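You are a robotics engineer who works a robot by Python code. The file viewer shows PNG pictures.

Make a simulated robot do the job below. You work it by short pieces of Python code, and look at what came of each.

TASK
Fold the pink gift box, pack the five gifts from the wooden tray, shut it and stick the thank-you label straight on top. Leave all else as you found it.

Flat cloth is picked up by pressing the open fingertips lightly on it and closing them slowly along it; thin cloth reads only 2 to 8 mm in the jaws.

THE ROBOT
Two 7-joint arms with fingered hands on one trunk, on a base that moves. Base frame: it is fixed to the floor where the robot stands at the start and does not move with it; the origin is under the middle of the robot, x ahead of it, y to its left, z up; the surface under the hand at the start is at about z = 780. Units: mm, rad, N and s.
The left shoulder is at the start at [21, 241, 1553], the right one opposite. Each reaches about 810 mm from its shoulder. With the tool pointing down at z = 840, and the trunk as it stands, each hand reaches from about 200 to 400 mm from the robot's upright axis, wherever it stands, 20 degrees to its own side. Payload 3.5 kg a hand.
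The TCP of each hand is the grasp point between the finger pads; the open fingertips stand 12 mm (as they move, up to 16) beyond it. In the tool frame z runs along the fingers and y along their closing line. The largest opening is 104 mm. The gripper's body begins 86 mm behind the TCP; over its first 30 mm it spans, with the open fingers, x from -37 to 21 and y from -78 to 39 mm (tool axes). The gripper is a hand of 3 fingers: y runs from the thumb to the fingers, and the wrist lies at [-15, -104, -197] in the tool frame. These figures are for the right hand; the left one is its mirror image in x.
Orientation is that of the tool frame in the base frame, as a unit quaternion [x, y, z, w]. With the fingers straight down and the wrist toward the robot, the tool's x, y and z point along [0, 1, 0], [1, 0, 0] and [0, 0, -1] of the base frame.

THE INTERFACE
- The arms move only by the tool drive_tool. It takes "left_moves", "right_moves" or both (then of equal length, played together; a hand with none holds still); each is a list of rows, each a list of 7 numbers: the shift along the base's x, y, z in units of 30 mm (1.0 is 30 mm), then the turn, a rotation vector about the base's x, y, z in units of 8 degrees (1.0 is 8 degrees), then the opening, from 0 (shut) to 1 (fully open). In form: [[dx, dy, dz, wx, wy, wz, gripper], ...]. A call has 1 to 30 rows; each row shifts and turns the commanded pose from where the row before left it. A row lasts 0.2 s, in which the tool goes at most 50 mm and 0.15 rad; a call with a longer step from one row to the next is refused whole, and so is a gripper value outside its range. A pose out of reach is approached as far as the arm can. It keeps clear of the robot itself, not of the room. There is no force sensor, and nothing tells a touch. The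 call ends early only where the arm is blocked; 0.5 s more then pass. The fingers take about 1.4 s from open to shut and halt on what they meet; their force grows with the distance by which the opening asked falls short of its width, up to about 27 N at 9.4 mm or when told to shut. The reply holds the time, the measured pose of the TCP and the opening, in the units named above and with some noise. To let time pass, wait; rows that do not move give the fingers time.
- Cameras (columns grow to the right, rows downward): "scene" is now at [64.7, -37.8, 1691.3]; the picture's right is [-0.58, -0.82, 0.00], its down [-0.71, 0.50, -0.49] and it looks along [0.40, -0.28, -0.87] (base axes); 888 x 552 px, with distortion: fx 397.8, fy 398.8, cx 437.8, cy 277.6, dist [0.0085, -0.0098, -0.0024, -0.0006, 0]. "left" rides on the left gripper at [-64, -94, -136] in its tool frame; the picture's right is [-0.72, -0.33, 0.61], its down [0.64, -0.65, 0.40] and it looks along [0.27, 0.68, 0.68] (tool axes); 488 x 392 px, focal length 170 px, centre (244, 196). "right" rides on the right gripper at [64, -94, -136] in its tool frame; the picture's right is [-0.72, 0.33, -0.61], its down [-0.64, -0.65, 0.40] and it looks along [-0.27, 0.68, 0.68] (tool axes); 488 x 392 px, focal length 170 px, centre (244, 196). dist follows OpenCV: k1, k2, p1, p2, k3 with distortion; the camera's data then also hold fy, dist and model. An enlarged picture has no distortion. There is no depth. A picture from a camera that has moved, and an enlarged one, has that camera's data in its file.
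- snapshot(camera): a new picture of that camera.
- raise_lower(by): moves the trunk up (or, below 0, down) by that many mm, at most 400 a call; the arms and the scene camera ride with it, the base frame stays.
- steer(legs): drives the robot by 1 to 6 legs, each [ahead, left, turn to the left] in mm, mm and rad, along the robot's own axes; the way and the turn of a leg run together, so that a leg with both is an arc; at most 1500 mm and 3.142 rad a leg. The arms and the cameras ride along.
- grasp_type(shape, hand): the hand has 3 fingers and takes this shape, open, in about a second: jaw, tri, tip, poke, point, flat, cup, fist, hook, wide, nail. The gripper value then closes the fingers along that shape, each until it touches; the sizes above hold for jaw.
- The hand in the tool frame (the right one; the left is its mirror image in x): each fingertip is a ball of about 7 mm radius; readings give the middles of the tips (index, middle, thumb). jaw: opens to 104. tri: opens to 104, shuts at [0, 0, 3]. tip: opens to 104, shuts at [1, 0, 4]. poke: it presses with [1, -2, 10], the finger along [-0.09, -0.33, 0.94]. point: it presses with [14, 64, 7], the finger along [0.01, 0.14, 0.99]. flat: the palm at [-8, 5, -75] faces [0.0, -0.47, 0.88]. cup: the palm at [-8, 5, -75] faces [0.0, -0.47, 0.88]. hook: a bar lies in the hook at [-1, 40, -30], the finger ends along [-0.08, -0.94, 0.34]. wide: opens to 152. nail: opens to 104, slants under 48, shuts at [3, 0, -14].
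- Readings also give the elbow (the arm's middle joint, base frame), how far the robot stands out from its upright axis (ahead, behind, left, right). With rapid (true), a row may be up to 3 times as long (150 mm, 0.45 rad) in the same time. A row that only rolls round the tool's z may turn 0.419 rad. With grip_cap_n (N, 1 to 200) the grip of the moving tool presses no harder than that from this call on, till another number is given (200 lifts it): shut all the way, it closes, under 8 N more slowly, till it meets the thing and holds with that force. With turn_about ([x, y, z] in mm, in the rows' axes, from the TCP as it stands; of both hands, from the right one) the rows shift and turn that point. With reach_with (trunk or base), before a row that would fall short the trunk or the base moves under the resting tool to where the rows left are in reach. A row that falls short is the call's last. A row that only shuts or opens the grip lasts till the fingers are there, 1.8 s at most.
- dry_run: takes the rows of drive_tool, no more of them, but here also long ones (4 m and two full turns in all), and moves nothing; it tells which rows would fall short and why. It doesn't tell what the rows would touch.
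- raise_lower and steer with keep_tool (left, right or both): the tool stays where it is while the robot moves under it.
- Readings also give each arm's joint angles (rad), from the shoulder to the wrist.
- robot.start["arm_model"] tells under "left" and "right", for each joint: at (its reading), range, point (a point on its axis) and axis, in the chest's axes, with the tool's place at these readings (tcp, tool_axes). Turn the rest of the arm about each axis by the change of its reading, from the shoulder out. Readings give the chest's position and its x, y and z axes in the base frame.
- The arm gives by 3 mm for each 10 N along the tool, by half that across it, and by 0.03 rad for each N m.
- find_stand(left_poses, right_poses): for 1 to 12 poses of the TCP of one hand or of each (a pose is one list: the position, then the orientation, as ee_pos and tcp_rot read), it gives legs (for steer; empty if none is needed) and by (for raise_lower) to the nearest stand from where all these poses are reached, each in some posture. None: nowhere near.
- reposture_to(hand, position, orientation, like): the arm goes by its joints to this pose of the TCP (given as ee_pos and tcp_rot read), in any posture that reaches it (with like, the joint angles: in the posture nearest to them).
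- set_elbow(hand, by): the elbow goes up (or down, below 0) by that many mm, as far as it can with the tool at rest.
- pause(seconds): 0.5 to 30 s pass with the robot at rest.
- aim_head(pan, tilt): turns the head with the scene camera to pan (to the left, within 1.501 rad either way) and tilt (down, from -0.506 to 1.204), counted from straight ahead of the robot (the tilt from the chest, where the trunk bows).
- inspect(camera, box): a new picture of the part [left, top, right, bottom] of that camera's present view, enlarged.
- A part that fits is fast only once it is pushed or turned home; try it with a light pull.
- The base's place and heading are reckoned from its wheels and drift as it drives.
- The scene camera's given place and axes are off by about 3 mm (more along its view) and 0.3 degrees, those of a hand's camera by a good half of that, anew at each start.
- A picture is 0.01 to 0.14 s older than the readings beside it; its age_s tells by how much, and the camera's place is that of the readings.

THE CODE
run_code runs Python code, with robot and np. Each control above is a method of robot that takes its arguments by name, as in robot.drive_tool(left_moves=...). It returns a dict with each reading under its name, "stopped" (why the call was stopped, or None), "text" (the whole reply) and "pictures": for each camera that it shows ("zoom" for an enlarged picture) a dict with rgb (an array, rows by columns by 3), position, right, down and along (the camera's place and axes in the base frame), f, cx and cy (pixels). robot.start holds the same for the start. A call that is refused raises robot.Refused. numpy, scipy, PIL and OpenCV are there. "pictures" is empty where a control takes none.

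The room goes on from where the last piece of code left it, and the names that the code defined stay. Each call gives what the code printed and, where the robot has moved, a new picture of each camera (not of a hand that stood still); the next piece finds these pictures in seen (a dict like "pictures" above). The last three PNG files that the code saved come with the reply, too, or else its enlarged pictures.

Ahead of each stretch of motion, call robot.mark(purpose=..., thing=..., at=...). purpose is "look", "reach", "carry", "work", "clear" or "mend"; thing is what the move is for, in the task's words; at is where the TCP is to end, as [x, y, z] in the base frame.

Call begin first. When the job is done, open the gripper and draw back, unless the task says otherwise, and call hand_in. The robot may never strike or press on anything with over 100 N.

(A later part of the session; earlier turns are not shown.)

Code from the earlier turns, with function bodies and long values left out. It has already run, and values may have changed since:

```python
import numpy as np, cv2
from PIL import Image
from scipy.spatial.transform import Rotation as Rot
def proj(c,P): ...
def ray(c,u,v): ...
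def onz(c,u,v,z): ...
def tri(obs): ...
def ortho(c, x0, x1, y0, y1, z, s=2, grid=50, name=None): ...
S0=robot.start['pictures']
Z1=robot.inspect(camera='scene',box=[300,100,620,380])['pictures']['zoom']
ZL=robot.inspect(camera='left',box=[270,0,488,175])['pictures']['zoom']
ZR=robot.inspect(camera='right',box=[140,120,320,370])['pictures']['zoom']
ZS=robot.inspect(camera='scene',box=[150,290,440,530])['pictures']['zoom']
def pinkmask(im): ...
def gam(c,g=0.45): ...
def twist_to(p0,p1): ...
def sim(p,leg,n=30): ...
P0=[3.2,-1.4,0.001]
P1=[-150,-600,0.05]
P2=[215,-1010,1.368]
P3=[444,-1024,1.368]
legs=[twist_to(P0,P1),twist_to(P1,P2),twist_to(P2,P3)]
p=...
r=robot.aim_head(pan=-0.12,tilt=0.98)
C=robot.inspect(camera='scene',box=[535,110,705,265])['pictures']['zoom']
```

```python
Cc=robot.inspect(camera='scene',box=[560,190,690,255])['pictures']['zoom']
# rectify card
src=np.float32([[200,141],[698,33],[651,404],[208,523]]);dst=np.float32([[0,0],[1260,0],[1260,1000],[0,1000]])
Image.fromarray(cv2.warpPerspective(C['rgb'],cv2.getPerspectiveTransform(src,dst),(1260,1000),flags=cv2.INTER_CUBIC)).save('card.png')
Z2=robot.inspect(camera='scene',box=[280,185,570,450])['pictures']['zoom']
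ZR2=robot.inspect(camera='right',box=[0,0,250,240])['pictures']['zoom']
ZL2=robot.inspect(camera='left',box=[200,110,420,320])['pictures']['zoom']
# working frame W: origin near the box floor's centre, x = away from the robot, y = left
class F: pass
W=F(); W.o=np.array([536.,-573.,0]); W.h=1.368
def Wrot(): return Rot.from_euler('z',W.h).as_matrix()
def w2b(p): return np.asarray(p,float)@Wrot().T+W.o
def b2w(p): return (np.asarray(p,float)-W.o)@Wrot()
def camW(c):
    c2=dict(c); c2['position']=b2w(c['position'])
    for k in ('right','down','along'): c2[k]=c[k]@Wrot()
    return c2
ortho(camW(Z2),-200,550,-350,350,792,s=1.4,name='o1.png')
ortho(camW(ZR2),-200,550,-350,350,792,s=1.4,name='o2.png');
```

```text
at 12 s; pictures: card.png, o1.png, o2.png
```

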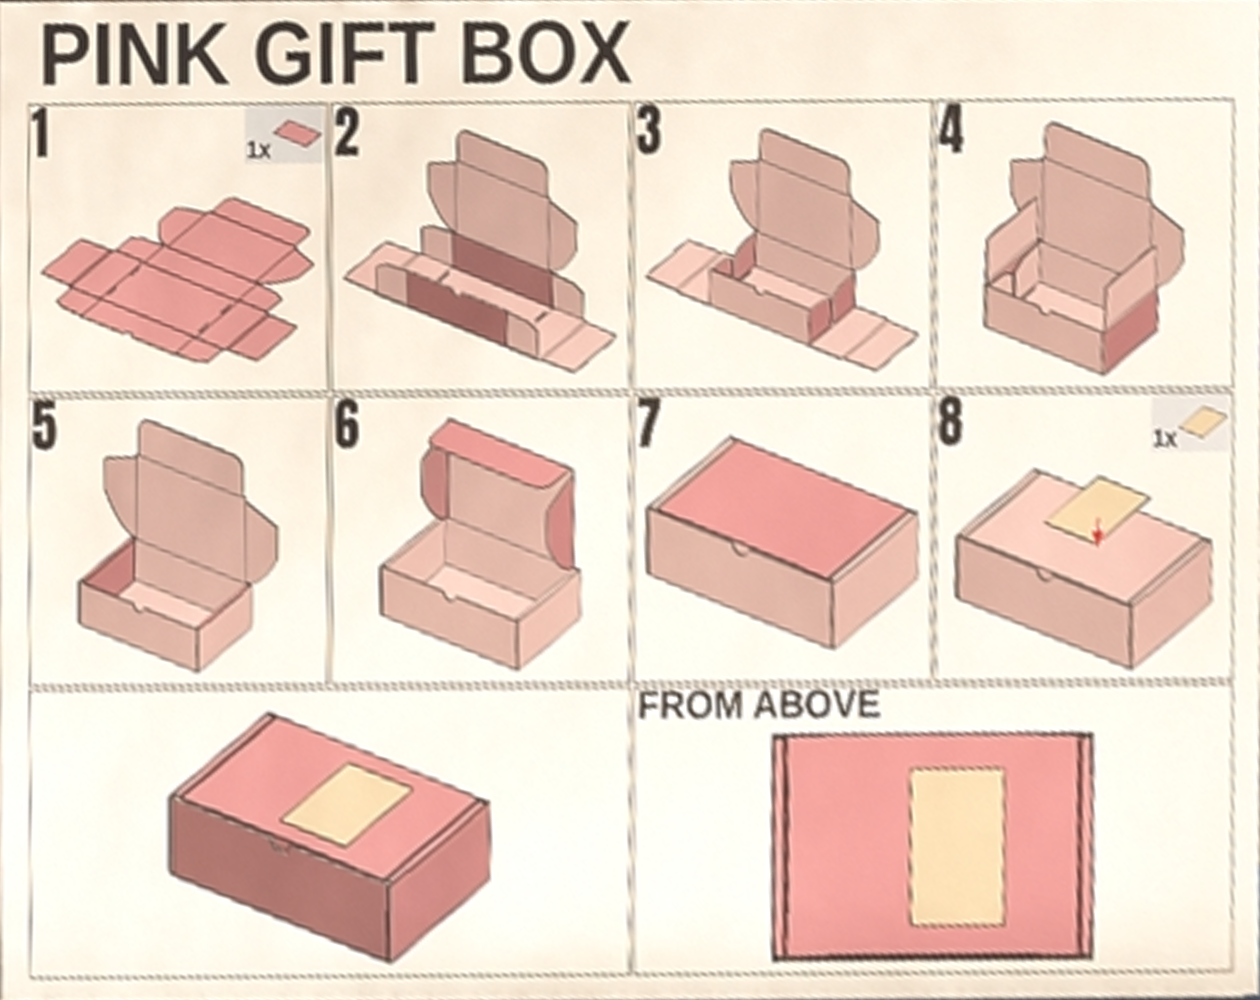

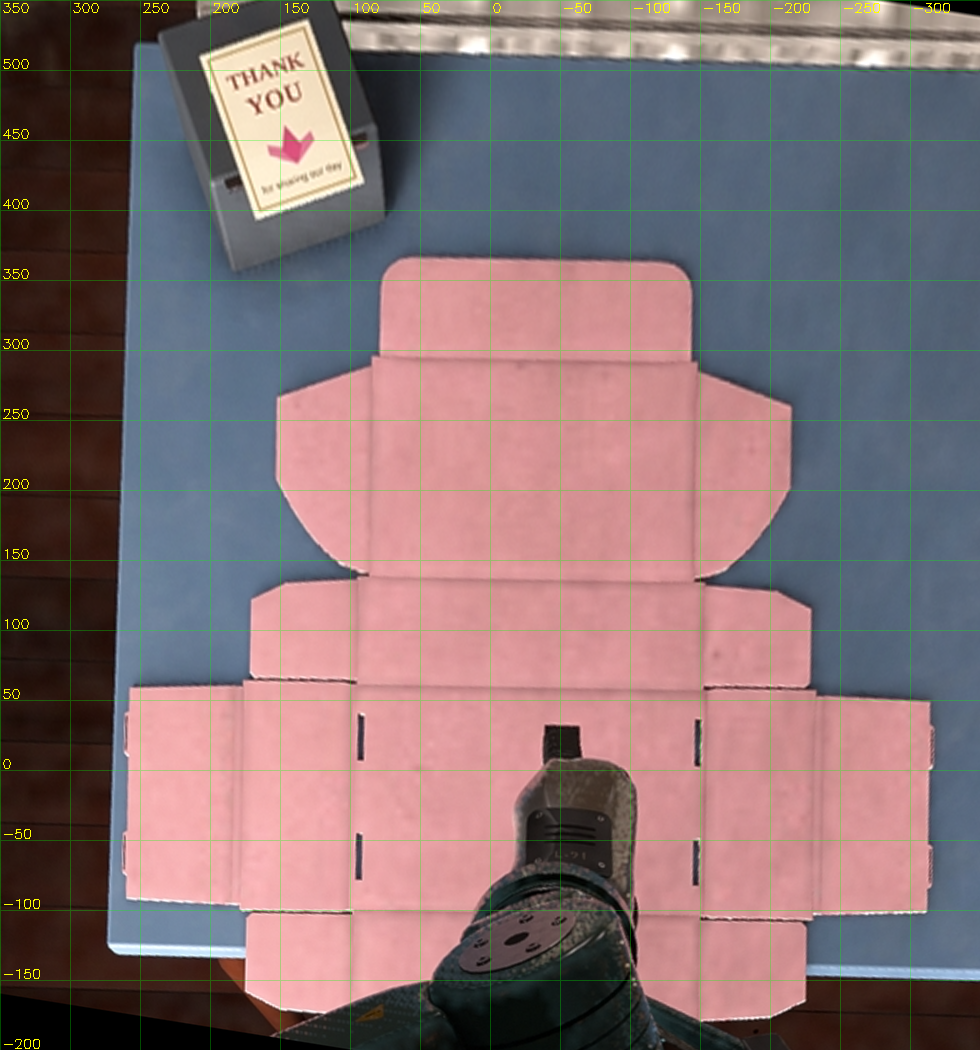

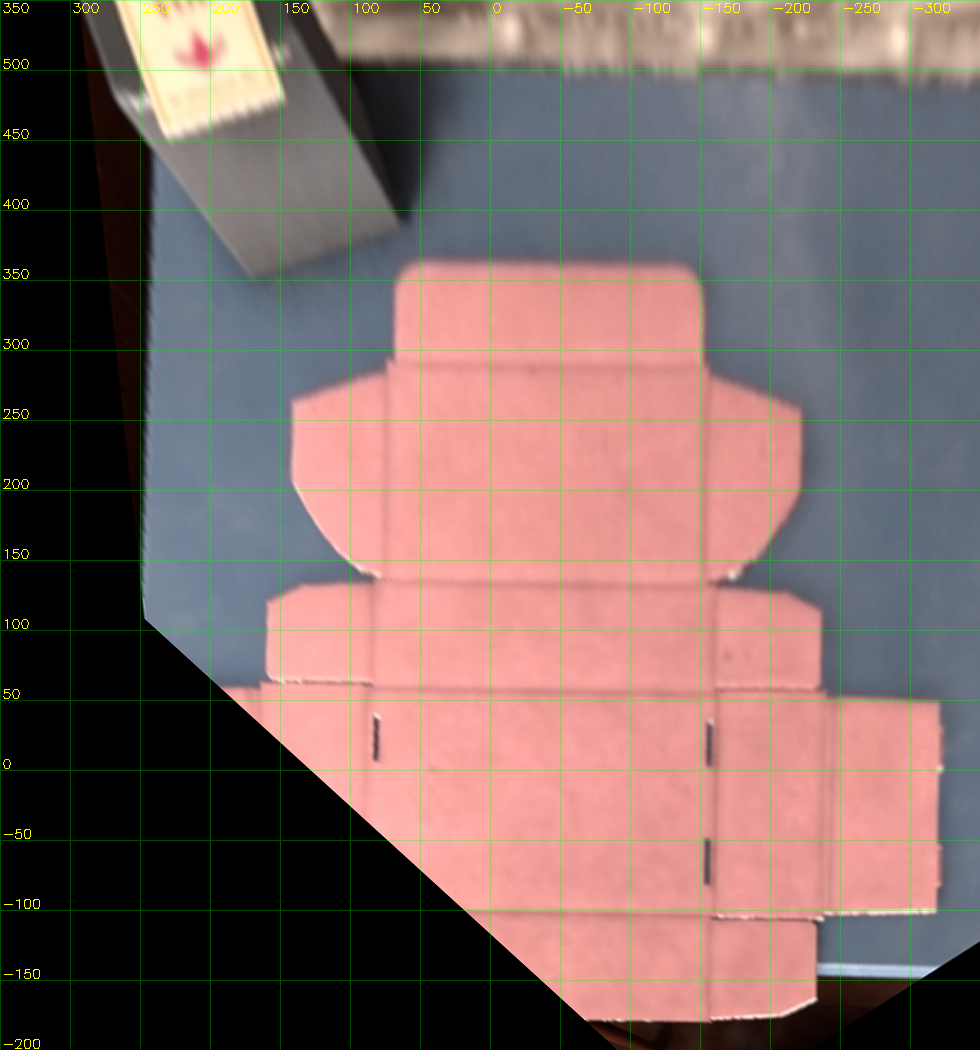

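```python
from scipy import ndimage as ndi
from scipy.optimize import least_squares
def slot_px(c,guess,z=790,rad=22):
    cw=camW(c); s=3
    im=ortho(cw,guess[0]-rad-8,guess[0]+rad+8,guess[1]-rad+6,guess[1]+rad-6,z,s=s,grid=0).astype(float)
    Rr=im[...,0]; m=np.clip(np.median(Rr)*0.8-Rr,0,None)
    i,j=ndi.center_of_mass(m)
    p=np.array([guess[0]+rad+8-i/s,guess[1]+rad-6-j/s,z]); return proj(cw,p),p
ortho(camW(ZL2),-200,550,-350,350,792,s=1.4,name='o2.png');
G=[(24,88),(-62,88),(20,-152),(-66,-151)]
for g in G:
    obs=[]
    for nm,c in (('s',Z2),('r',ZR2),('l',ZL2)):
        uv,p=slot_px(c,g); print(nm,p.round(1),end=' ')
        if 0<uv[0]<c['rgb'].shape[1] and 0<uv[1]<c['rgb'].shape[0]: obs.append((camW(c),*uv))
    print('\n',tri(obs), tri(obs[1:])[0] if len(obs)>2 else '')
for c in (Z2,ZR2,ZL2): print(camW(c)['position'])
```

```text
s [ 24.2  92.9 790. ] r [ 23.4  83.4 790. ] l [ 22.6  87.9 790. ] 
 (array([ 30.27899182,  93.44453741, 779.05681911]), [array([ 0.5, -1. ]), array([-0.7,  0.2]), array([-0.1,  0.3])]) [ 30.28327045  92.64788269 779.97353786]
s [-61.2  94.2 790. ] scipy/ndimage/_measurements.py:1550: RuntimeWarning: invalid value encountered in scalar divide
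  results = [sum_labels(input * grids[dir].astype(float), labels, index) / normalizer
r [ nan  nan 790.] l [-76.3  96.3 790. ] 
 (array([-67.01588991,  96.72124451, 786.36685972]), [array([-1.4,  6.5]), array([-1.4, -4.8])]) 
s [  20.8 -148.3  790. ] r [  19.1 -156.   790. ] l [  19.1 -151.7  790. ] 
 (array([  26.9039169 , -151.75755066,  778.31658277]), [array([ 1.2, -0.9]), array([-0.4, -0. ]), array([-0.4,  0.7])]) [  25.82389619 -152.72877271  780.59396916]
s [ -65.8 -147.   790. ] r [ -64.8 -154.5  790. ] l [ -66.1 -150.5  790. ] 
 (array([ -60.40085213, -150.44896969,  778.58606218]), [array([ 1.2, -1.4]), array([-0.9,  0.4]), array([-0.6,  0.7])]) [ -60.85826464 -151.46138784  781.01318101]
[-385.25405949   -7.65046709 1696.8       ]
[-267.07241376 -290.95327084 1194.5       ]
[-282.72076904 -106.11718405 1207.7       ]
at 12 s; pictures: o2.png
```

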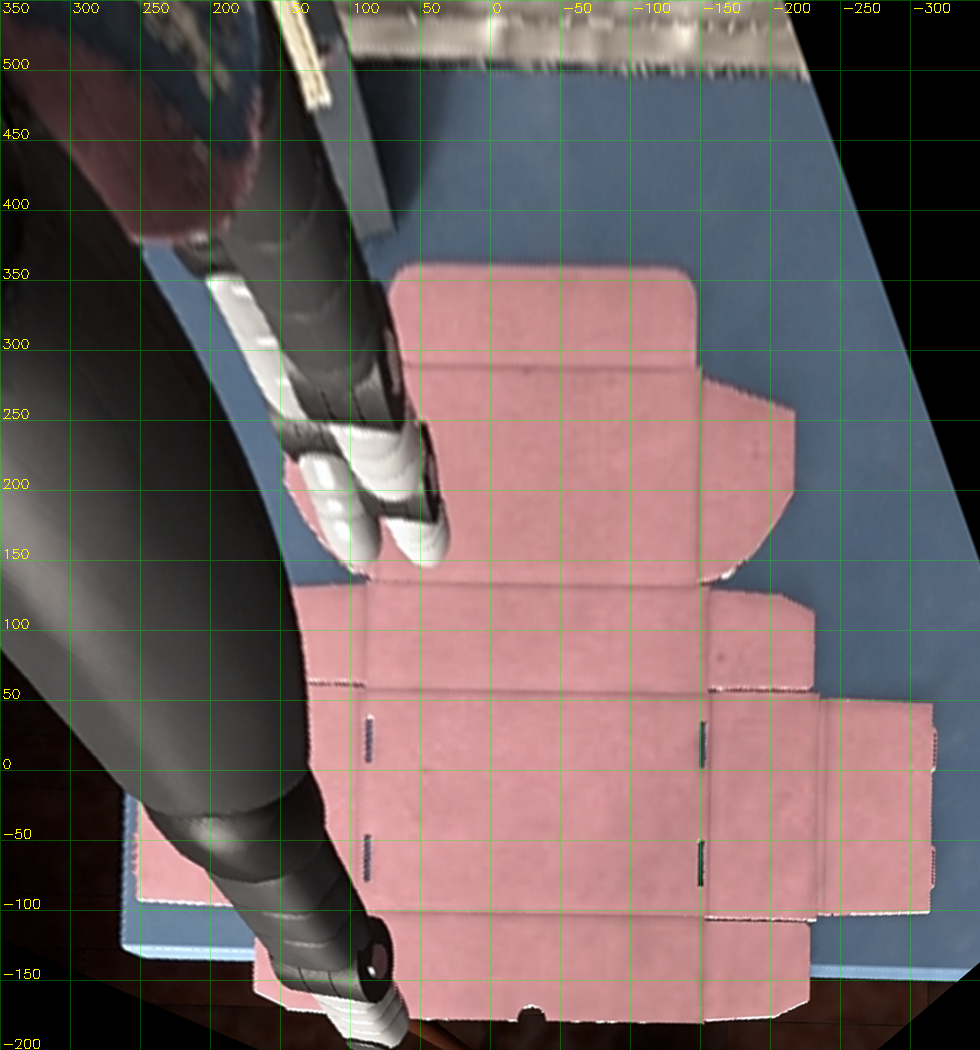

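```python
pts=[]
for g in [(24,93),(-62,94),(20,-148),(-66,-147)]:
    uv,p=slot_px(Z2,g); pts.append(onz(camW(Z2),*uv,781))
pts=np.array(pts);print(pts)
cen=pts.mean(0); d=(pts[0]+pts[1]-pts[2]-pts[3])/2; ang=np.arctan2(-d[0],d[1]);print(cen,ang,np.linalg.norm(d))
o=w2b([cen[0],cen[1],0]);W.o=o;W.h+=ang;print(W.o,W.h)
Za=robot.inspect(camera='scene',box=[290,300,440,445])['pictures']['zoom']
Zb=robot.inspect(camera='scene',box=[410,285,560,430])['pictures']['zoom']
Zc=robot.inspect(camera='scene',box=[335,220,490,345])['pictures']['zoom']
ortho(camW(Za),-180,180,0,320,781,s=3,grid=20,name='o1.png')
ortho(camW(Zb),-180,180,-320,0,781,s=3,grid=20,name='o2.png')
ortho(camW(Zc),60,420,-210,210,781,s=2.6,grid=20,name='o3.png');
```

```text
[[  28.17488033   93.79290245  781.        ]
 [ -57.98869893   95.19924013  781.        ]
 [  24.7521401  -149.80156783  781.        ]
 [ -62.70514918 -148.48094559  781.        ]]
[-16.94170692 -27.32259271 781.        ] -0.016701943224384758 243.67131386951624
[ 559.35046178 -595.09754376    0.        ] 1.3512980567756154
at 12 s; pictures: o1.png, o2.png, o3.png
```

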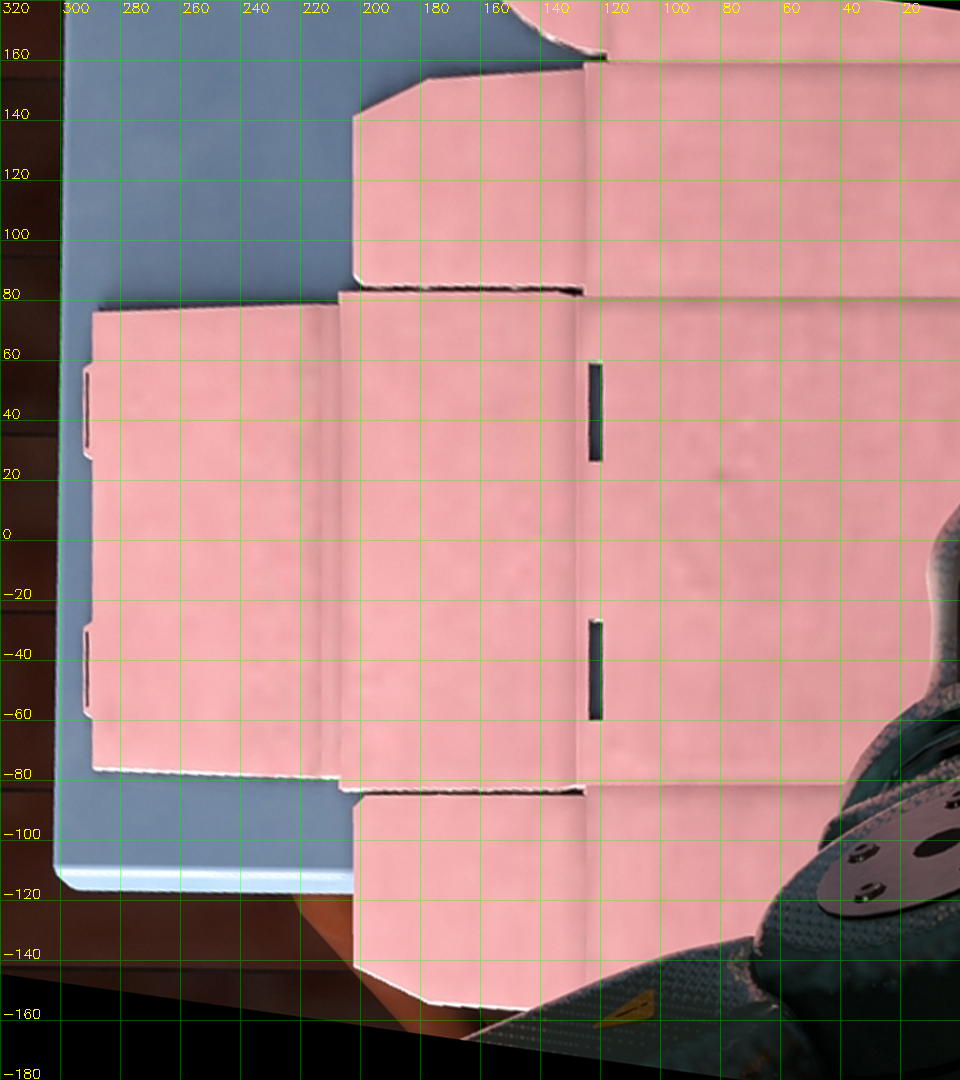

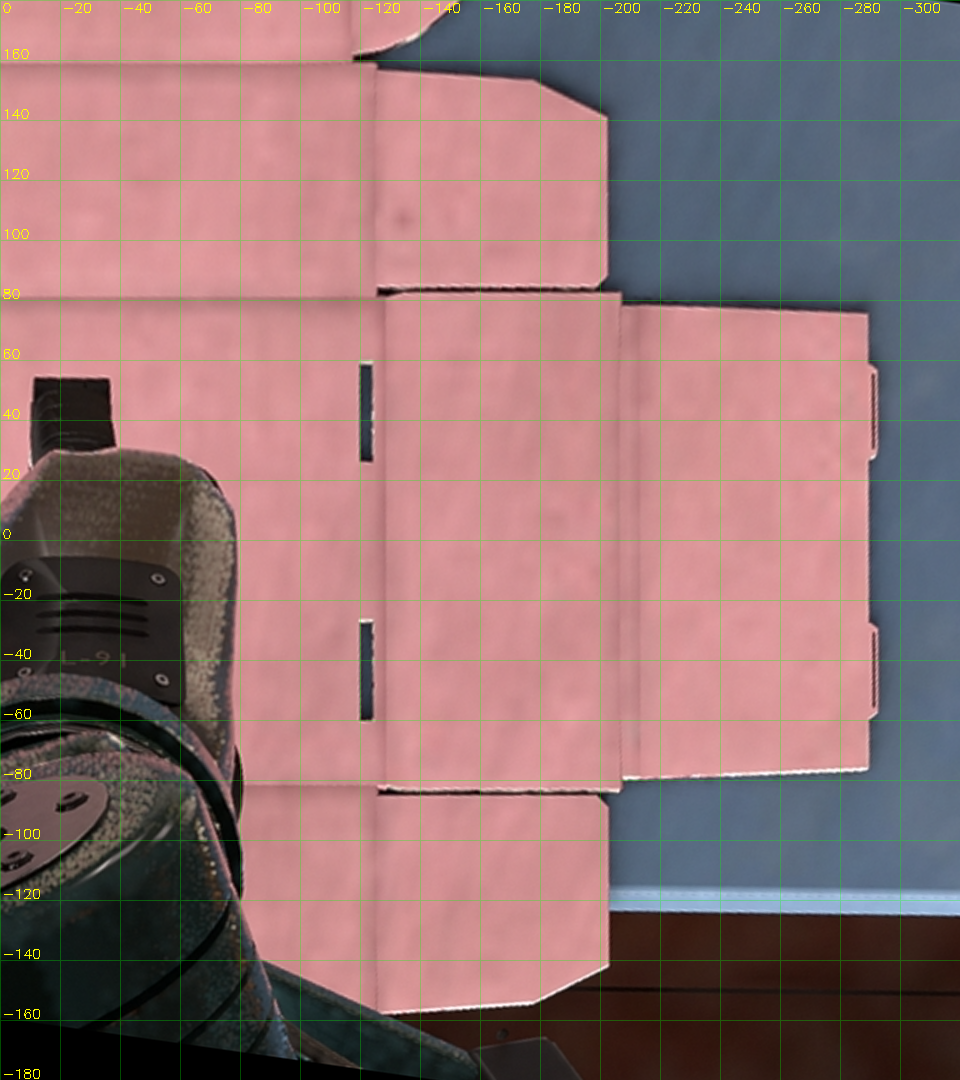

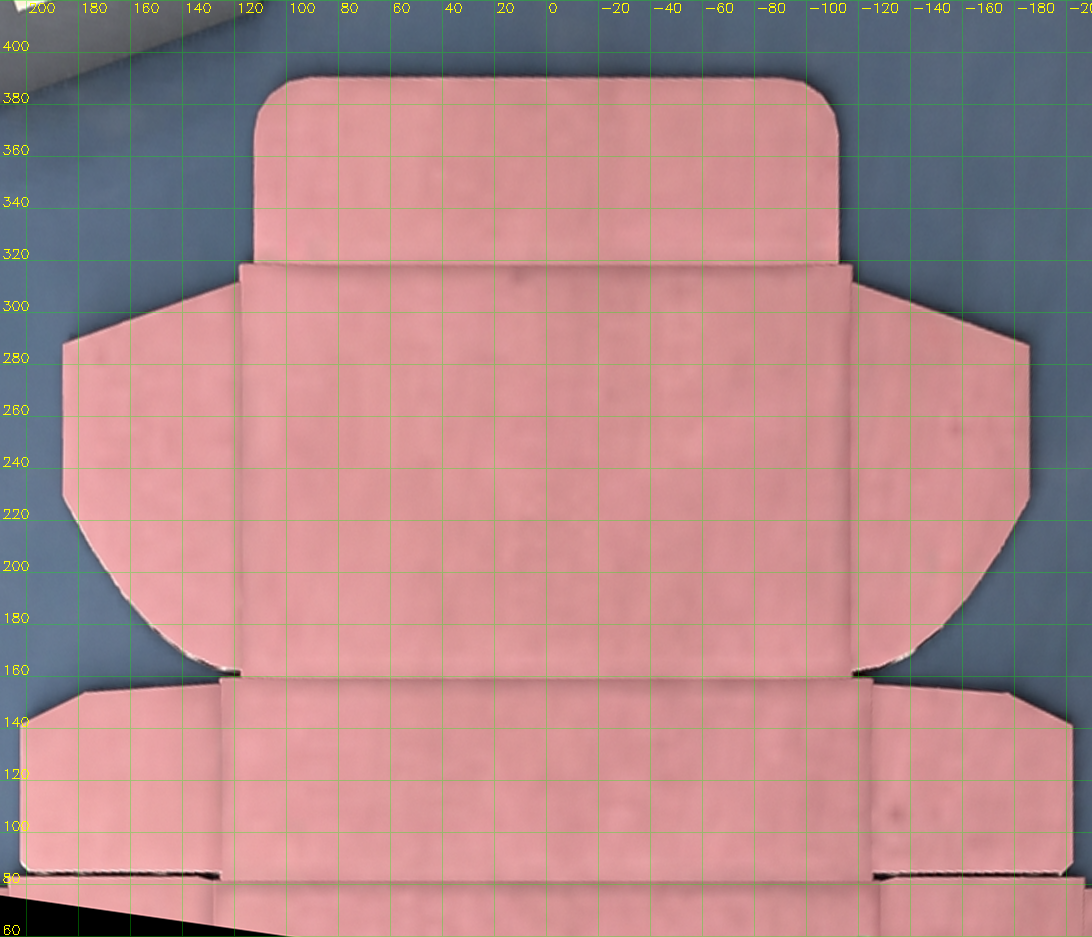

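```python
# reference ortho (scene), in W frame
def mosaic():
    ims=[];ms=[]
    for c in (Za,Zb,Zc):
        cw=camW(c); im=ortho(cw,-200,420,-320,320,781,s=2,grid=0); c1=dict(cw);c1['rgb']=np.full_like(c['rgb'],255)
        m=ortho(c1,-200,420,-320,320,781,s=2,grid=0)[...,0]>254
        ims.append(im);ms.append(m)
    out=np.zeros_like(ims[0])
    for im,m in zip(ims,ms): out[m]=im[m]
    return out
REF=mosaic()
feats={'slotLB':(43,121.7),'slotLF':(-43,121.7),'slotRB':(43,-121.7),'slotRF':(-43,-121.7),'inLB':(76,289.5),'inLF':(-76,289.5),'inRB':(76,-289.5),'inRF':(-76,-289.5),
 'earLB':(146,195),'earRB':(146,-195),'earLF':(-146,195),'earRF':(-146,-195),'dustL':(288,186),'dustR':(288,-186),'tuckL':(383,105),'tuckR':(383,-105),'nL':(316,118),'nR':(316,-118),'vL':(160,128),'vR':(160,-128),'cLB':(84,203),'cRB':(84,-203)}
def pm(im):
    im=im.astype(np.float32); return (im[...,0]-im[...,2])/(im.sum(-1)+30)
# start views need the start-time frame
Wst=F();Wst.o=np.array([541.,-579.,0]);Wst.h=1.368
def camF(c,Fr):
    Rm=Rot.from_euler('z',Fr.h).as_matrix();c2=dict(c); c2['position']=(c['position']-Fr.o)@Rm
    for k in ('right','down','along'): c2[k]=c[k]@Rm
    return c2
views={'Z1':(Z1,Wst,'scene'),'ZS':(ZS,Wst,'scene'),'ZL':(ZL,Wst,'left'),'ZR':(ZR,Wst,'right'),'Z2':(Z2,W,'scene'),'ZL2':(ZL2,W,'left'),'ZR2':(ZR2,W,'right')}
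OBS=[]
for nm,(c,Fr,cam) in views.items():
    cw=camF(c,Fr); im=ortho(cw,-200,420,-320,320,781,s=2,grid=0); a=pm(im); ref=pm(REF); line=''
    for k,(x,y) in feats.items():
        i=int(round((420-x)*2));j=int(round((320-y)*2));h=44 if 'slot' in k else 36;S=44
        if min(i,j)-h<0 or j+h>ref.shape[1]: continue
        T=ref[i-h:i+h,j-h:j+h]; ap=np.pad(a,100,mode='edge'); I=ap[100+i-h-S:100+i+h+S,100+j-h-S:100+j+h+S]
        m=cv2.matchTemplate(I,T,cv2.TM_CCOEFF_NORMED); ii,jj=np.unravel_index(m.argmax(),m.shape)
        if m.max()<(0.75 if 'slot' in k else 0.96) or min(ii,jj)==0 or max(ii,jj)==2*S: continue
        di=0.5*(m[ii-1,jj]-m[ii+1,jj])/(m[ii-1,jj]-2*m[ii,jj]+m[ii+1,jj]);dj=0.5*(m[ii,jj-1]-m[ii,jj+1])/(m[ii,jj-1]-2*m[ii,jj]+m[ii,jj+1])
        dx=-(ii+di-S)/2;dy=-(jj+dj-S)/2
        uv=proj(cw,[x+dx,y+dy,781])
        if not(10<uv[0]<c['rgb'].shape[1]-10 and 10<uv[1]<c['rgb'].shape[0]-10): continue
        OBS.append((nm,k,uv)); line+=f' {k}({dx:.1f},{dy:.1f})'
    print(nm,line)
```

```text
Z1  inRB(5.0,-1.1) inRF(3.7,-1.8) earLB(-1.6,0.3) earRB(3.6,-0.2) dustL(-1.0,1.2) dustR(3.3,0.6) tuckR(2.3,1.2) nL(-0.0,2.0) nR(3.0,0.7) vL(0.0,1.1) cLB(-1.2,-0.1) cRB(4.5,-1.0)
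ZS  inRB(4.3,-5.4) inRF(3.3,-6.2) earRB(3.0,-4.5) dustL(-0.5,-2.2) dustR(3.4,-3.4) tuckR(2.6,-2.5) nL(0.1,-0.6) nR(3.1,-2.8) vL(-0.1,-1.8) cRB(4.1,-5.0)
ZL  inRB(0.2,-7.5) earLB(-4.7,-2.1) earRB(-1.9,-6.1) dustL(-4.4,-0.5) dustR(-1.1,-4.4) tuckR(-1.2,-2.9) nL(-3.6,0.3) nR(-0.9,-3.3) vL(-3.8,-2.5)
ZR  earLB(-0.5,-1.5) dustL(-0.0,-0.5) dustR(4.9,-7.2) tuckR(4.8,-5.3) nL(0.4,0.9) nR(4.5,-5.6)
Z2  slotLB(1.5,0.2) slotLF(0.8,0.2) slotRB(1.0,0.1) slotRF(1.3,0.1) inLB(0.8,0.9) inLF(0.5,0.9) inRB(0.9,-0.3) inRF(0.3,-0.3) earLB(0.6,0.9) earRB(0.7,-0.5) earRF(0.3,-0.5) dustL(0.9,0.8) dustR(0.9,-0.1) tuckL(1.1,0.7) tuckR(1.0,-0.1) nL(0.8,0.8) nR(0.8,-0.3) vL(0.8,1.7) vR(0.6,-1.1) cLB(0.8,0.8) cRB(0.7,-0.5)
ZL2  slotLB(2.8,-2.1) slotRB(1.4,-2.7) slotRF(2.9,-3.0) inLF(0.6,-0.6) inRB(2.8,-3.8) inRF(1.4,-3.8) earRB(2.9,-3.3) dustR(4.1,-3.0) tuckR(5.1,-2.6) nR(4.0,-3.0) cRB(2.2,-3.3)
ZR2  slotLB(5.0,-3.1) slotRB(3.9,-2.9) slotRF(1.4,-2.8) inRB(4.5,-4.4) inRF(1.9,-4.6) earLB(3.9,-0.4) earRB(4.1,-3.6) dustL(5.5,0.3) dustR(5.3,-3.5) tuckL(7.4,0.1) tuckR(6.6,-3.0) nL(5.4,-0.5) nR(5.1,-4.1) cLB(3.0,-0.7) cRB(3.7,-3.9)
at 12 s; pictures: none, as the robot has not moved
```

```python
keys=list(feats)
def adj(c,e):
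    # e: rotation (3, camera axes, rad) and shift (3, camera axes)
    A=np.stack([c['right'],c['down'],c['along']],1); A2=A@Rot.from_rotvec(e[:3]).as_matrix()
    c2=dict(c);c2['right'],c2['down'],c2['along']=A2.T;c2['position']=c['position']+A@e[3:6];return c2
def res(p,sz):
    E={'scene':p[0:6],'left':p[6:12],'right':p[12:18]};Fr=F();Fr.o=Wst.o+[p[18],p[19],0];Fr.h=Wst.h+p[20];z=p[21]
    X=p[22:].reshape(-1,3); out=[]
    for nm,k,uv in OBS:
        if nm=='Z1' and k=='inRF' or nm=='ZS' and k=='inRF' or k in('vL','vR'): continue
        c,F0,cam=views[nm]; cw=camF(adj(c,E[cam]),Fr if F0 is Wst else W); i=keys.index(k)
        P=np.array([*feats[k],z])+X[i]; 
        out+=list((proj(cw,P)-uv)/c['f']*np.linalg.norm(P-cw['position'])/0.6)
    out+=list(p[0:3]/0.0035)+list(p[3:6]/[2,2,3])+list(p[6:9]/0.002)+list(p[9:12]/1.5)+list(p[12:15]/0.002)+list(p[15:18]/1.5)
    out+=list((X/[30,30,sz]).ravel())
    return np.array(out)
for sz in (0.3,5):
    p0=np.zeros(22+3*len(keys));p0[21]=783
    s=least_squares(res,p0,args=(sz,),loss='soft_l1');p=s.x
    print(sz,s.cost,len(s.fun),'z',p[21]);print(p[:18].reshape(3,6).round(4))
    print({k:tuple(v) for k,v in zip(keys,p[22:].reshape(-1,3).round(1).tolist())})
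```

```text
0.3 77.27226677158848 238 z 781.4464249376884
[[ 2.2000e-03  7.0000e-04 -3.0000e-03 -2.4230e-01  8.8260e-01 -1.2577e+00]
 [-2.2000e-03 -1.3000e-03  1.0000e-04  9.9000e-02 -6.1000e-02  1.4871e+00]
 [-1.1000e-03 -2.6000e-03 -2.8000e-03  1.4400e-01 -1.1206e+00 -1.0102e+00]]
{'slotLB': (2.7, -1.8, -0.2), 'slotLF': (1.0, -0.9, 0.0), 'slotRB': (2.0, -1.4, -0.1), 'slotRF': (1.8, -1.1, 0.0), 'inLB': (0.7, 0.0, 0.0), 'inLF': (0.1, -0.3, 0.0), 'inRB': (2.8, -2.0, -0.1), 'inRF': (1.7, -2.0, -0.1), 'earLB': (1.0, 0.2, 0.1), 'earRB': (1.8, -1.5, 0.1), 'earLF': (-0.0, 0.0, 0.0), 'earRF': (1.3, -2.1, 0.0), 'dustL': (1.2, 0.4, 0.3), 'dustR': (2.4, -1.1, 0.1), 'tuckL': (2.5, 0.6, 0.1), 'tuckR': (2.4, -0.8, 0.1), 'nL': (1.6, 0.6, -0.0), 'nR': (2.6, -1.2, -0.1), 'vL': (0.0, 0.0, -0.0), 'vR': (0.0, 0.0, 0.0), 'cLB': (0.4, 0.2, 0.0), 'cRB': (2.6, -2.0, -0.3)}
5 66.55895705046157 238 z 782.945424796334
[[ 1.0000e-03  1.3000e-03 -3.4000e-03 -4.8570e-01  2.7520e-01 -6.0400e-01]
 [-2.5000e-03 -1.7000e-03  8.0000e-04  1.7750e-01 -6.9900e-02  5.2570e-01]
 [ 1.4000e-03 -4.4000e-03 -2.8000e-03  1.0419e+00  1.5690e-01 -8.4040e-01]]
{'slotLB': (2.2, -1.2, -1.7), 'slotLF': (-0.1, -1.5, -0.0), 'slotRB': (1.9, -1.4, -2.2), 'slotRF': (0.7, -1.2, 0.2), 'inLB': (-0.8, -1.0, -0.0), 'inLF': (-1.3, -1.8, 1.3), 'inRB': (1.5, -1.7, -0.2), 'inRF': (2.9, -3.9, -6.2), 'earLB': (-1.1, -0.9, 0.9), 'earRB': (0.1, -1.3, 0.4), 'earLF': (-0.0, -0.0, -0.0), 'earRF': (0.6, -2.0, 0.0), 'dustL': (-1.6, -0.5, 1.4), 'dustR': (0.2, -0.8, 0.5), 'tuckL': (-1.5, -0.4, 1.8), 'tuckR': (-0.3, -0.6, 0.8), 'nL': (-1.1, 0.0, 0.6), 'nR': (0.2, -1.2, 0.0), 'vL': (0.0, 0.0, -0.0), 'vR': (0.0, -0.0, 0.0), 'cLB': (-1.7, -1.0, 0.7), 'cRB': (1.3, -2.1, -0.7)}
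at 12 s; pictures: none, as the robot has not moved
```

```python
a=robot.inspect(camera='right',box=[150,150,230,240])['pictures']['zoom']
b=robot.inspect(camera='left',box=[330,115,415,215])['pictures']['zoom']
c=robot.inspect(camera='left',box=[180,140,300,320])['pictures']['zoom']
d=robot.inspect(camera='right',box=[180,160,320,320])['pictures']['zoom']
e=robot.inspect(camera='right',box=[70,20,220,150])['pictures']['zoom']
Image.fromarray(cv2.resize(np.vstack([np.hstack([a['rgb'],b['rgb']]),np.hstack([c['rgb'],d['rgb']])]),None,fx=1.4,fy=1.4,interpolation=cv2.INTER_CUBIC)).save('a.png')
Image.fromarray(cv2.resize(e['rgb'],None,fx=2,fy=2)).save('b.png')
f=robot.inspect(camera='scene',box=[590,300,740,420])['pictures']['zoom']
Image.fromarray(f['rgb']).save('c.png')
```

```text
at 12 s; pictures: a.png, b.png, c.png
```

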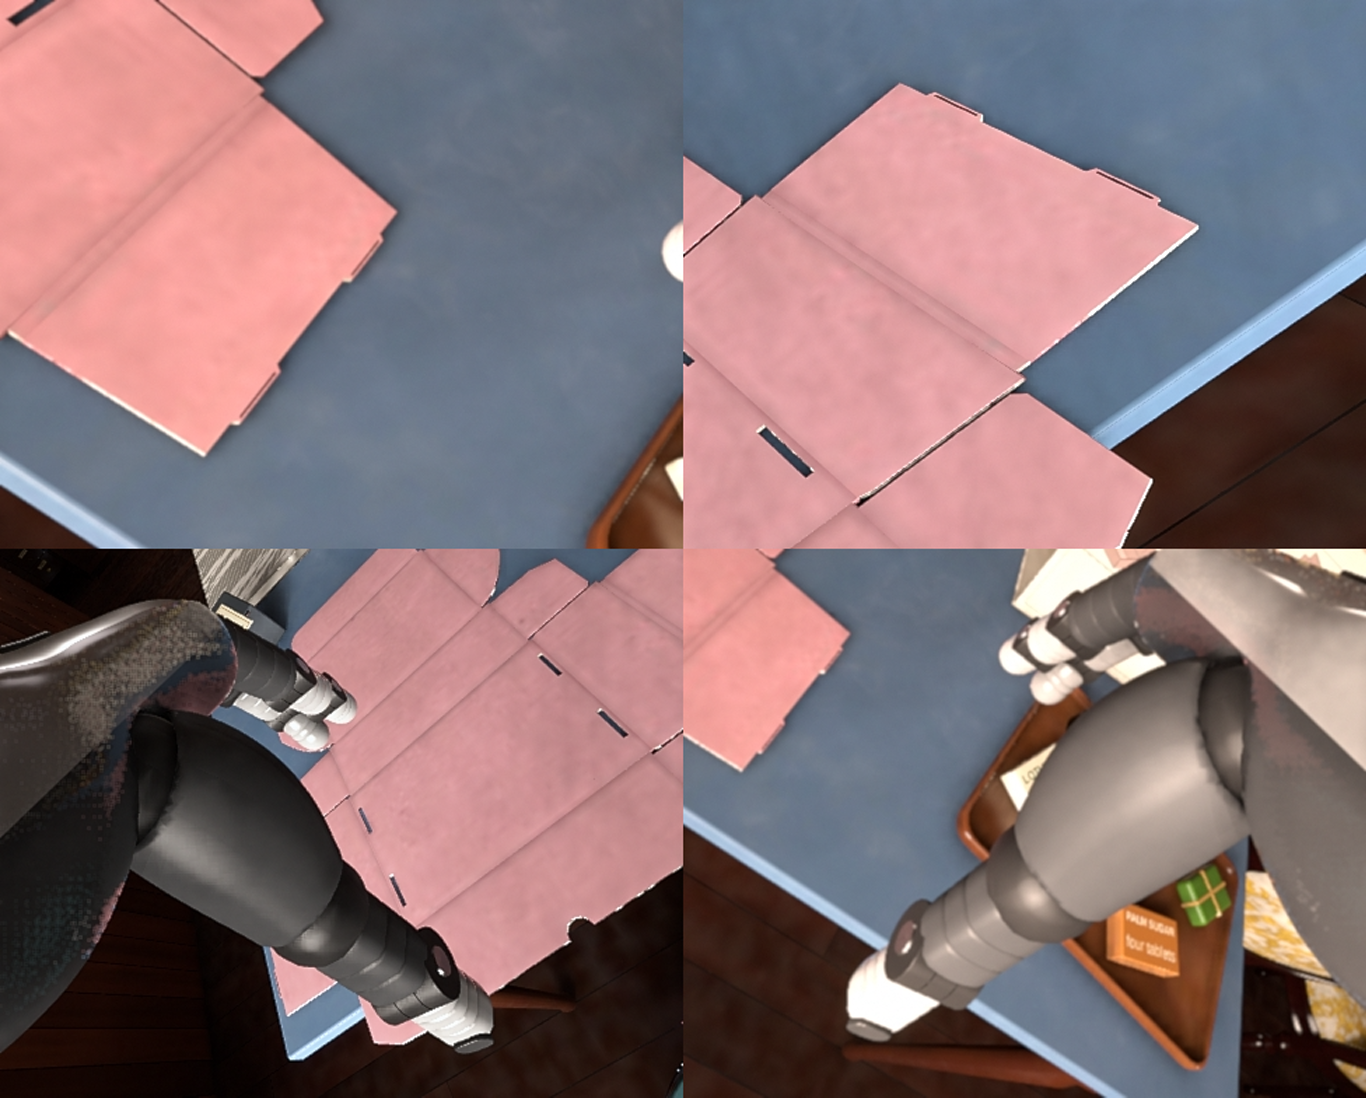

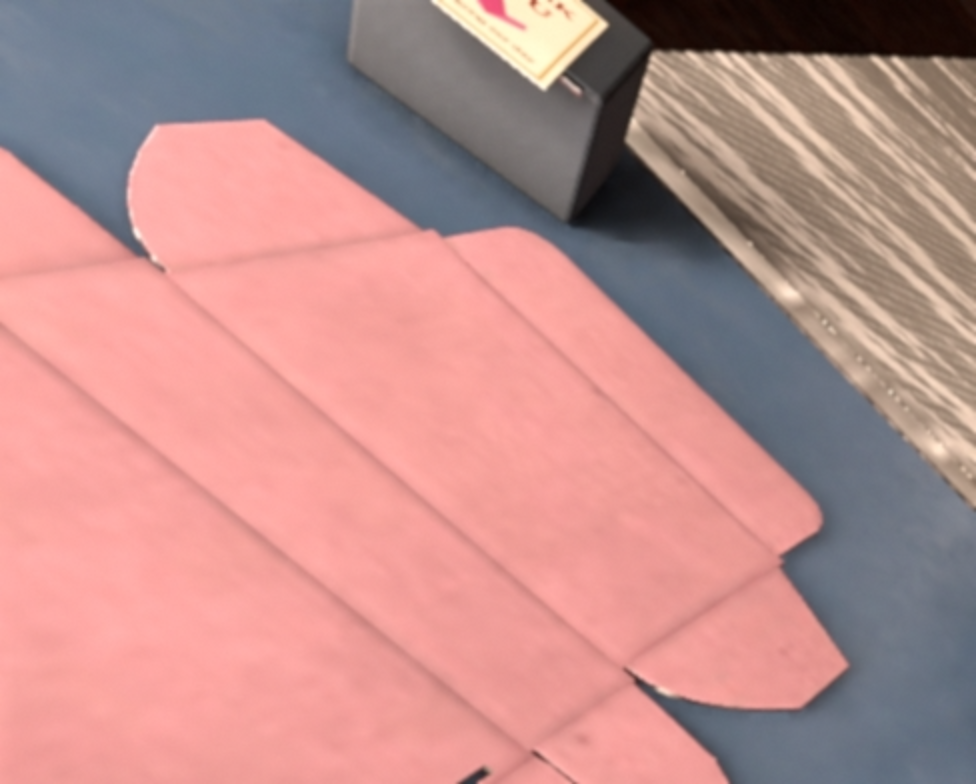

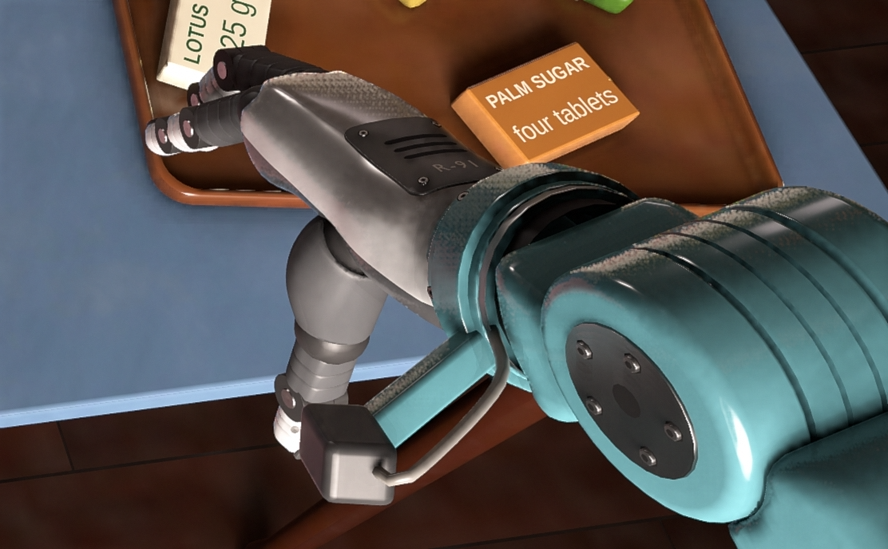

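```python
CAL={'scene':np.array([0.0018,0.0009,-0.0031,-0.3,0.6,-1.0]),'left':np.array([-0.0023,-0.0014,0.0003,0.1,-0.06,1.1]),'right':np.array([-0.0003,-0.0032,-0.0028,0.4,-0.7,-0.9])}
def cw_(c,cam): return camW(adj(c,CAL[cam]))
# recentre W with calibrated cameras, and put z=0 of W on the card's top
W.o=w2b([1.0,-0.7,0]); W.o[2]=782.0
AM=robot.start['arm_model']
def fk(h,q):
    m=AM[h]; Rm=np.eye(3); t=np.zeros(3); pts=[]
    for i in range(7):
        p=np.array(m['point'][i]); a=np.array(m['axis'][i]); a=a/np.linalg.norm(a)
        pts.append(Rm@p+t)
        Ri=Rot.from_rotvec(a*(q[i]-m['at'][i])).as_matrix()
        t=Rm@(p-Ri@p)+t; Rm=Rm@Ri
    return Rm@np.array(m['tcp'])+t, Rm@np.array(m['tool_axes']).T, np.array(pts)
ST={}
def upd(r):
    ST.update({k:v for k,v in r.items() if k not in('pictures','text','arm_model')}); return r
upd(r)
def chestW(dz=0,dx=0,dy=0):
    return b2w(ST['chest position'])+[dx,dy,dz], Wrot().T@np.array(ST['chest axes']).T
def ik(h,p,Rm,q0=None,ch=None,reg=1.0):
    cp,cR=ch or chestW(); pc=cR.T@(np.array(p)-cp); Rc=cR.T@Rm
    q0=np.array(ST[h+'_joint angles'] if q0 is None else q0); rg=np.array(AM[h]['range'])
    def f(q):
        a,b,_=fk(h,q); return np.r_[a-pc,200*Rot.from_matrix(b@Rc.T).as_rotvec(),reg*(q-q0)]
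    s=least_squares(f,np.clip(q0,rg[:,0]+.03,rg[:,1]-.03),bounds=(rg[:,0]+.02,rg[:,1]-.02),max_nfev=60)
    pts=fk(h,s.x)[2]@cR.T+cp
    return s.x,np.linalg.norm(s.fun[:6]),pts
def ori(yaw=0,pitch=0,roll=0):
    """fingers down, wrist toward the robot; roll about the heading, then pitch (fingers raised toward the heading), then yaw to the left; degrees"""
    R0=np.array([[0,1,0],[1,0,0],[0,0,-1.]]).T
    return Rot.from_euler('z',yaw,degrees=True).as_matrix()@Rot.from_euler('y',-pitch,degrees=True).as_matrix()@Rot.from_euler('x',roll,degrees=True).as_matrix()@R0
def meas(h): return b2w(ST[h+'_ee_pos']), Wrot().T@Rot.from_quat(ST[h+'_tcp_rot']).as_matrix()
def tipsW(h):
    p,Rm=meas(h); return np.array(ST[h+'_fingertips'])@Rm.T+p
np.set_printoptions(precision=2,suppress=True,linewidth=160)
for h in('left','right'):
    cp,cR=chestW();a,b,pts=fk(h,ST[h+'_joint angles']);print(h,cR@a+cp,meas(h)[0],cR@pts[3]+cp,b2w(ST[h+'_elbow']))
print(chestW())
def thumb_tcp(h,tip,Rm,w): return np.array(tip)-Rm@np.array([0,-(w/2+7.3),2.])
tests=[('left',[5,55,10],ori(-90)),('left',[5,55,10],ori(-70)),
('right',thumb_tcp('right',[-143,-70,-20],ori(40,48),45),ori(40,48)),
('right',thumb_tcp('right',[-50,-70,55],ori(40,30),45),ori(40,30)),
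('right',thumb_tcp('right',[130,-200,5],ori(80,50),60),ori(80,50)),
('right',thumb_tcp('right',[130,-110,5],ori(80,50),60),ori(80,50)),
('right',thumb_tcp('right',[0,-295,5],ori(90,50),60),ori(90,50)),
('right',[0,-125,20],ori(90,0)),('right',[0,-190,150],ori(90,0)),('right',[100,-180,40],ori(45,0))]
for dz,dx in ((-280,0),(-330,0),(-300,50)):
    print(dz,dx)
    for h,p,Rm in tests:
        q,e,pts=ik(h,p,Rm,ch=chestW(dz,dx)); print(h,np.round(p),round(e,1),q,'elb',pts[3].round(),'wr',pts[5].round())
```

```text
left [-170.09  -19.96  289.58] [-171.28  -19.1   290.7 ] [-378.45  256.33  471.57] [-379.04  255.45  471.9 ]
right [-153.12 -332.17  276.01] [-152.95 -331.81  275.8 ] [-529.41 -378.02  532.4 ] [-528.59 -380.37  530.7 ]
(array([-449.74,   24.  ,  770.9 ]), array([[ 1.  ,  0.02,  0.  ],
       [-0.02,  1.  ,  0.  ],
       [-0.  ,  0.  ,  1.  ]]))
-280 0
left [ 5 55 10] 0.1 [ 0.63  0.11 -0.65  0.99  1.04 -1.21 -1.23] elb [-229.  275.  260.] wr [ 20. 159. 207.]
left [ 5 55 10] 0.0 [ 0.53  0.2  -0.72  1.22  0.91 -1.03 -0.76] elb [-254.  302.  244.] wr [-17. 158. 207.]
right [-129.  -58.    3.] 0.0 [-0.23  0.46 -0.64  1.53  0.01  0.42  0.2 ] elb [-479. -335.  215.] wr [-285. -209.   58.]
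right [-31. -54.  72.] 0.0 [ 0.06  0.48 -0.62  1.81  0.57 -0.4  -0.16] elb [-397. -343.  218.] wr [-166. -187.  190.]
right [ 134. -178.   35.] 81.9 [ 0.84  0.26 -0.29  0.2   1.91 -1.31 -2.15] elb [-200. -290.  314.] wr [  17. -358.  151.]
right [134. -88.  35.] 71.0 [ 0.84  0.12 -0.27  0.2   1.88 -1.22 -2.15] elb [-194. -250.  310.] wr [  28. -281.  142.]
right [   0. -273.   35.] 57.0 [ 0.75  0.47 -0.43  0.2   1.99 -1.72 -2.26] elb [-231. -346.  307.] wr [ -43. -465.  137.]
right [   0 -125   20] 0.0 [ 0.54  0.19 -0.33  1.08  0.97 -1.45 -1.44] elb [-260. -269.  249.] wr [  15. -229.  217.]
right [   0 -190  150] 0.0 [ 0.61  0.4  -0.28  1.41  1.16 -1.74 -1.22] elb [-253. -330.  276.] wr [  15. -294.  347.]
right [ 100 -180   40] 0.0 [ 0.62  0.21 -0.26  0.99  0.78 -1.09 -0.82] elb [-241. -277.  266.] wr [  37. -265.  237.]
-330 0
left [ 5 55 10] 0.0 [ 0.61  0.12 -0.56  1.19  0.97 -1.36 -1.12] elb [-232.  280.  207.] wr [ 20. 159. 207.]
left [ 5 55 10] 0.0 [ 0.56  0.25 -0.72  1.39  0.9  -1.14 -0.63] elb [-247.  316.  201.] wr [-17. 158. 207.]
right [-129.  -58.    3.] 0.0 [-0.28  0.54 -0.61  1.77  0.07  0.26  0.17] elb [-491. -356.  178.] wr [-285. -209.   58.]
right [-31. -54.  72.] 0.0 [ 0.04  0.45 -0.51  1.97  0.57 -0.59 -0.16] elb [-401. -337.  165.] wr [-166. -187.  190.]
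right [ 134. -178.   35.] 63.1 [ 0.9   0.27 -0.3   0.2   1.92 -1.39 -2.08] elb [-190. -296.  280.] wr [  35. -368.  131.]
right [134. -88.  35.] 51.4 [ 0.9   0.15 -0.45  0.2   2.05 -1.29 -2.09] elb [-184. -254.  275.] wr [  48. -289.  122.]
right [   0. -273.   35.] 37.4 [ 0.82  0.49 -0.55  0.2   2.12 -1.81 -2.19] elb [-222. -351.  272.] wr [ -25. -475.  116.]
right [   0 -125   20] 0.0 [ 0.55  0.24 -0.36  1.26  1.01 -1.55 -1.3 ] elb [-259. -284.  203.] wr [  15. -229.  217.]
right [   0 -190  150] 0.0 [ 0.68  0.41 -0.27  1.49  1.21 -1.83 -1.11] elb [-240. -335.  240.] wr [  15. -294.  347.]
right [ 100 -180   40] 0.0 [ 0.63  0.26 -0.29  1.17  0.78 -1.22 -0.69] elb [-241. -291.  220.] wr [  37. -265.  237.]
-300 50
left [ 5 55 10] 0.1 [ 0.56  0.3  -0.84  1.37  1.11 -1.17 -0.97] elb [-202.  329.  231.] wr [ 20. 159. 207.]
left [ 5 55 10] 0.0 [ 0.49  0.37 -0.89  1.54  0.89 -1.01 -0.49] elb [-221.  349.  224.] wr [-17. 158. 207.]
right [-129.  -58.    3.] 0.0 [-0.41  0.5  -0.59  1.71  0.02  0.4   0.13] elb [-475. -345.  212.] wr [-285. -209.   58.]
right [-31. -54.  72.] 0.0 [-0.11  0.5  -0.55  2.02  0.45 -0.47 -0.1 ] elb [-394. -349.  199.] wr [-166. -187.  190.]
right [ 134. -178.   35.] 48.2 [ 0.82  0.3  -0.43  0.2   2.07 -1.45 -2.16] elb [-155. -299.  291.] wr [  56. -375.  124.]
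right [134. -88.  35.] 35.9 [ 0.82  0.14 -0.3   0.2   1.92 -1.37 -2.15] elb [-149. -257.  285.] wr [  69. -294.  114.]
right [   0. -273.   35.] 26.5 [ 0.71  0.47 -0.21  0.2   1.8  -1.88 -2.27] elb [-191. -353.  283.] wr [ -11. -479.  109.]
right [   0 -125   20] 0.0 [ 0.38  0.32 -0.4   1.44  1.04 -1.48 -1.25] elb [-255. -304.  212.] wr [  15. -229.  217.]
right [   0 -190  150] 0.0 [ 0.49  0.5  -0.27  1.7   1.26 -1.75 -1.06] elb [-238. -359.  247.] wr [  15. -294.  347.]
right [ 100 -180   40] 0.0 [ 0.45  0.34 -0.32  1.38  0.8  -1.17 -0.62] elb [-239. -312.  223.] wr [  37. -265.  237.]
at 12 s; pictures: none, as the robot has not moved
```

```python
from scipy.spatial.transform import Slerp
from scipy.interpolate import PchipInterpolator
CMD={}
GR={'left':1.0,'right':1.0}
def sync(h=None):
    for k in ([h] if h else ['left','right']):
        p,Rm=meas(k); CMD[k]=(p,Rm,GR[k])
sync()
def seg(h,wps,v=30,w=0.11,start=None,smooth=True,n=None,gv=0.14):
    """wps: (p,R,g); None keeps the one before. Gives one pose a row."""
    cur=start or CMD[h]; P=[np.array(cur[0],float)];Rs=[cur[1]];G=[cur[2]];T=[0.]
    for wp in wps:
        p=P[-1] if wp[0] is None else np.array(wp[0],float); Rm=Rs[-1] if len(wp)<2 or wp[1] is None else wp[1]; g=G[-1] if len(wp)<3 or wp[2] is None else wp[2]
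        vv=wp[3] if len(wp)>3 else v
        t=max(np.linalg.norm(p-P[-1])/vv,Rot.from_matrix(Rm@Rs[-1].T).magnitude()/w,abs(g-G[-1])/gv,0.02)
        P.append(p);Rs.append(Rm);G.append(g);T.append(T[-1]+t)
    T=np.array(T);N=n or max(1,int(np.ceil(T[-1]-1e-6)));ts=np.linspace(0,T[-1],N+1)[1:];ts[-1]=T[-1]
    Pi=PchipInterpolator(T,np.array(P))(ts) if smooth else np.stack([np.interp(ts,T,np.array(P)[:,k]) for k in range(3)],1)
    Ri=Slerp(T,Rot.from_matrix(np.array(Rs)))(ts).as_matrix();Gi=np.interp(ts,T,G)
    return [(Pi[i],Ri[i],float(Gi[i])) for i in range(N)]
def rows_of(h,poses,start=None):
    cur=start or CMD[h];out=[];Rw=Wrot()
    for p,Rm,g in poses:
        d=Rw@(p-cur[0])/30; a=Rw@Rot.from_matrix(Rm@cur[1].T).as_rotvec()/np.radians(8)
        out.append([*map(float,d),*map(float,a),float(np.clip(g,0,1))]);cur=(p,Rm,g)
    return out
def pad(L,R_):
    n=max(len(L or []),len(R_ or []))
    return [None if not x else list(x)+[x[-1]]*(n-len(x)) for x in (L,R_)],n
def dry(L=None,R=None):
    (L,R),n=pad(L,R);k=int(np.ceil(n/30));kw={}
    for h,x in (('left',L),('right',R)):
        if x:
            y=x[k-1::k] if k>1 else x
            if y[-1] is not x[-1] and len(y)<30: y=y+[x[-1]]
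            kw[h+'_moves']=rows_of(h,y)
    m=min(len(v) for v in kw.values());kw={a:b[:m] for a,b in kw.items()}
    r=robot.dry_run(**kw);print('DRY',n,r['text'][-600:]);return r
def status():
    for h in('left','right'):
        p,Rm=meas(h);print(h,'at',p.round(1),'err',(p-CMD[h][0]).round(1),'rot',np.degrees(Rot.from_matrix(Rm@CMD[h][1].T).as_rotvec()).round(1),'w',ST[h+'_width'],'q',np.array(ST[h+'_joint angles']))
def play(L=None,R=None,quiet=False,**kw):
    (L,R),n=pad(L,R);k=int(np.ceil(n/30));m=int(np.ceil(n/k))
    for i in range(0,n,m):
        a={}
        for h,x in (('left',L),('right',R)):
            if x: a[h+'_moves']=rows_of(h,x[i:i+m])
        r=upd(robot.drive_tool(**a,**kw))
        for h,x in (('left',L),('right',R)):
            if x: CMD[h]=x[i:i+m][-1];GR[h]=CMD[h][2]
        extra=[l for l in r['text'].split('\n') if not l.startswith(('clock','left_','right_','trunk travel','robot x','stands out','chest','head pan'))]
        if extra: print(extra)
        if r['stopped']:
            print('STOPPED',r['stopped']);status();raise RuntimeError('stopped')
    if not quiet: status()
    return r
def mark(purpose,thing,p): robot.mark(purpose=purpose,thing=thing,at=[float(x) for x in w2b(p)])
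def snap(cam,box=None):
    r=robot.snapshot(camera=cam) if box is None else robot.inspect(camera=cam,box=[int(x) for x in box])
    return cw_(r['pictures'][cam if box is None else 'zoom'],cam)
L=seg('left',[([-65,79,410],ori(-85),0.65)],v=35)
R_=seg('right',[(thumb_tcp('right',[-260,-86,400],ori(42,46),45),ori(42,46),0.43)],v=35)
dry(L,R_);
```

```text
DRY 14 every row is in reach
left fingertips at the last pose, as now bent (base frame): [[526.0, -654.0, 1188.0], [530.0, -637.0, 1187.0], [411.0, -633.0, 1189.0]]
right fingertips at the last pose, as now bent (base frame): [[551.0, -816.0, 1244.0], [565.0, -807.0, 1245.0], [597.0, -885.0, 1161.0]]
at 12 s; pictures: scene
```

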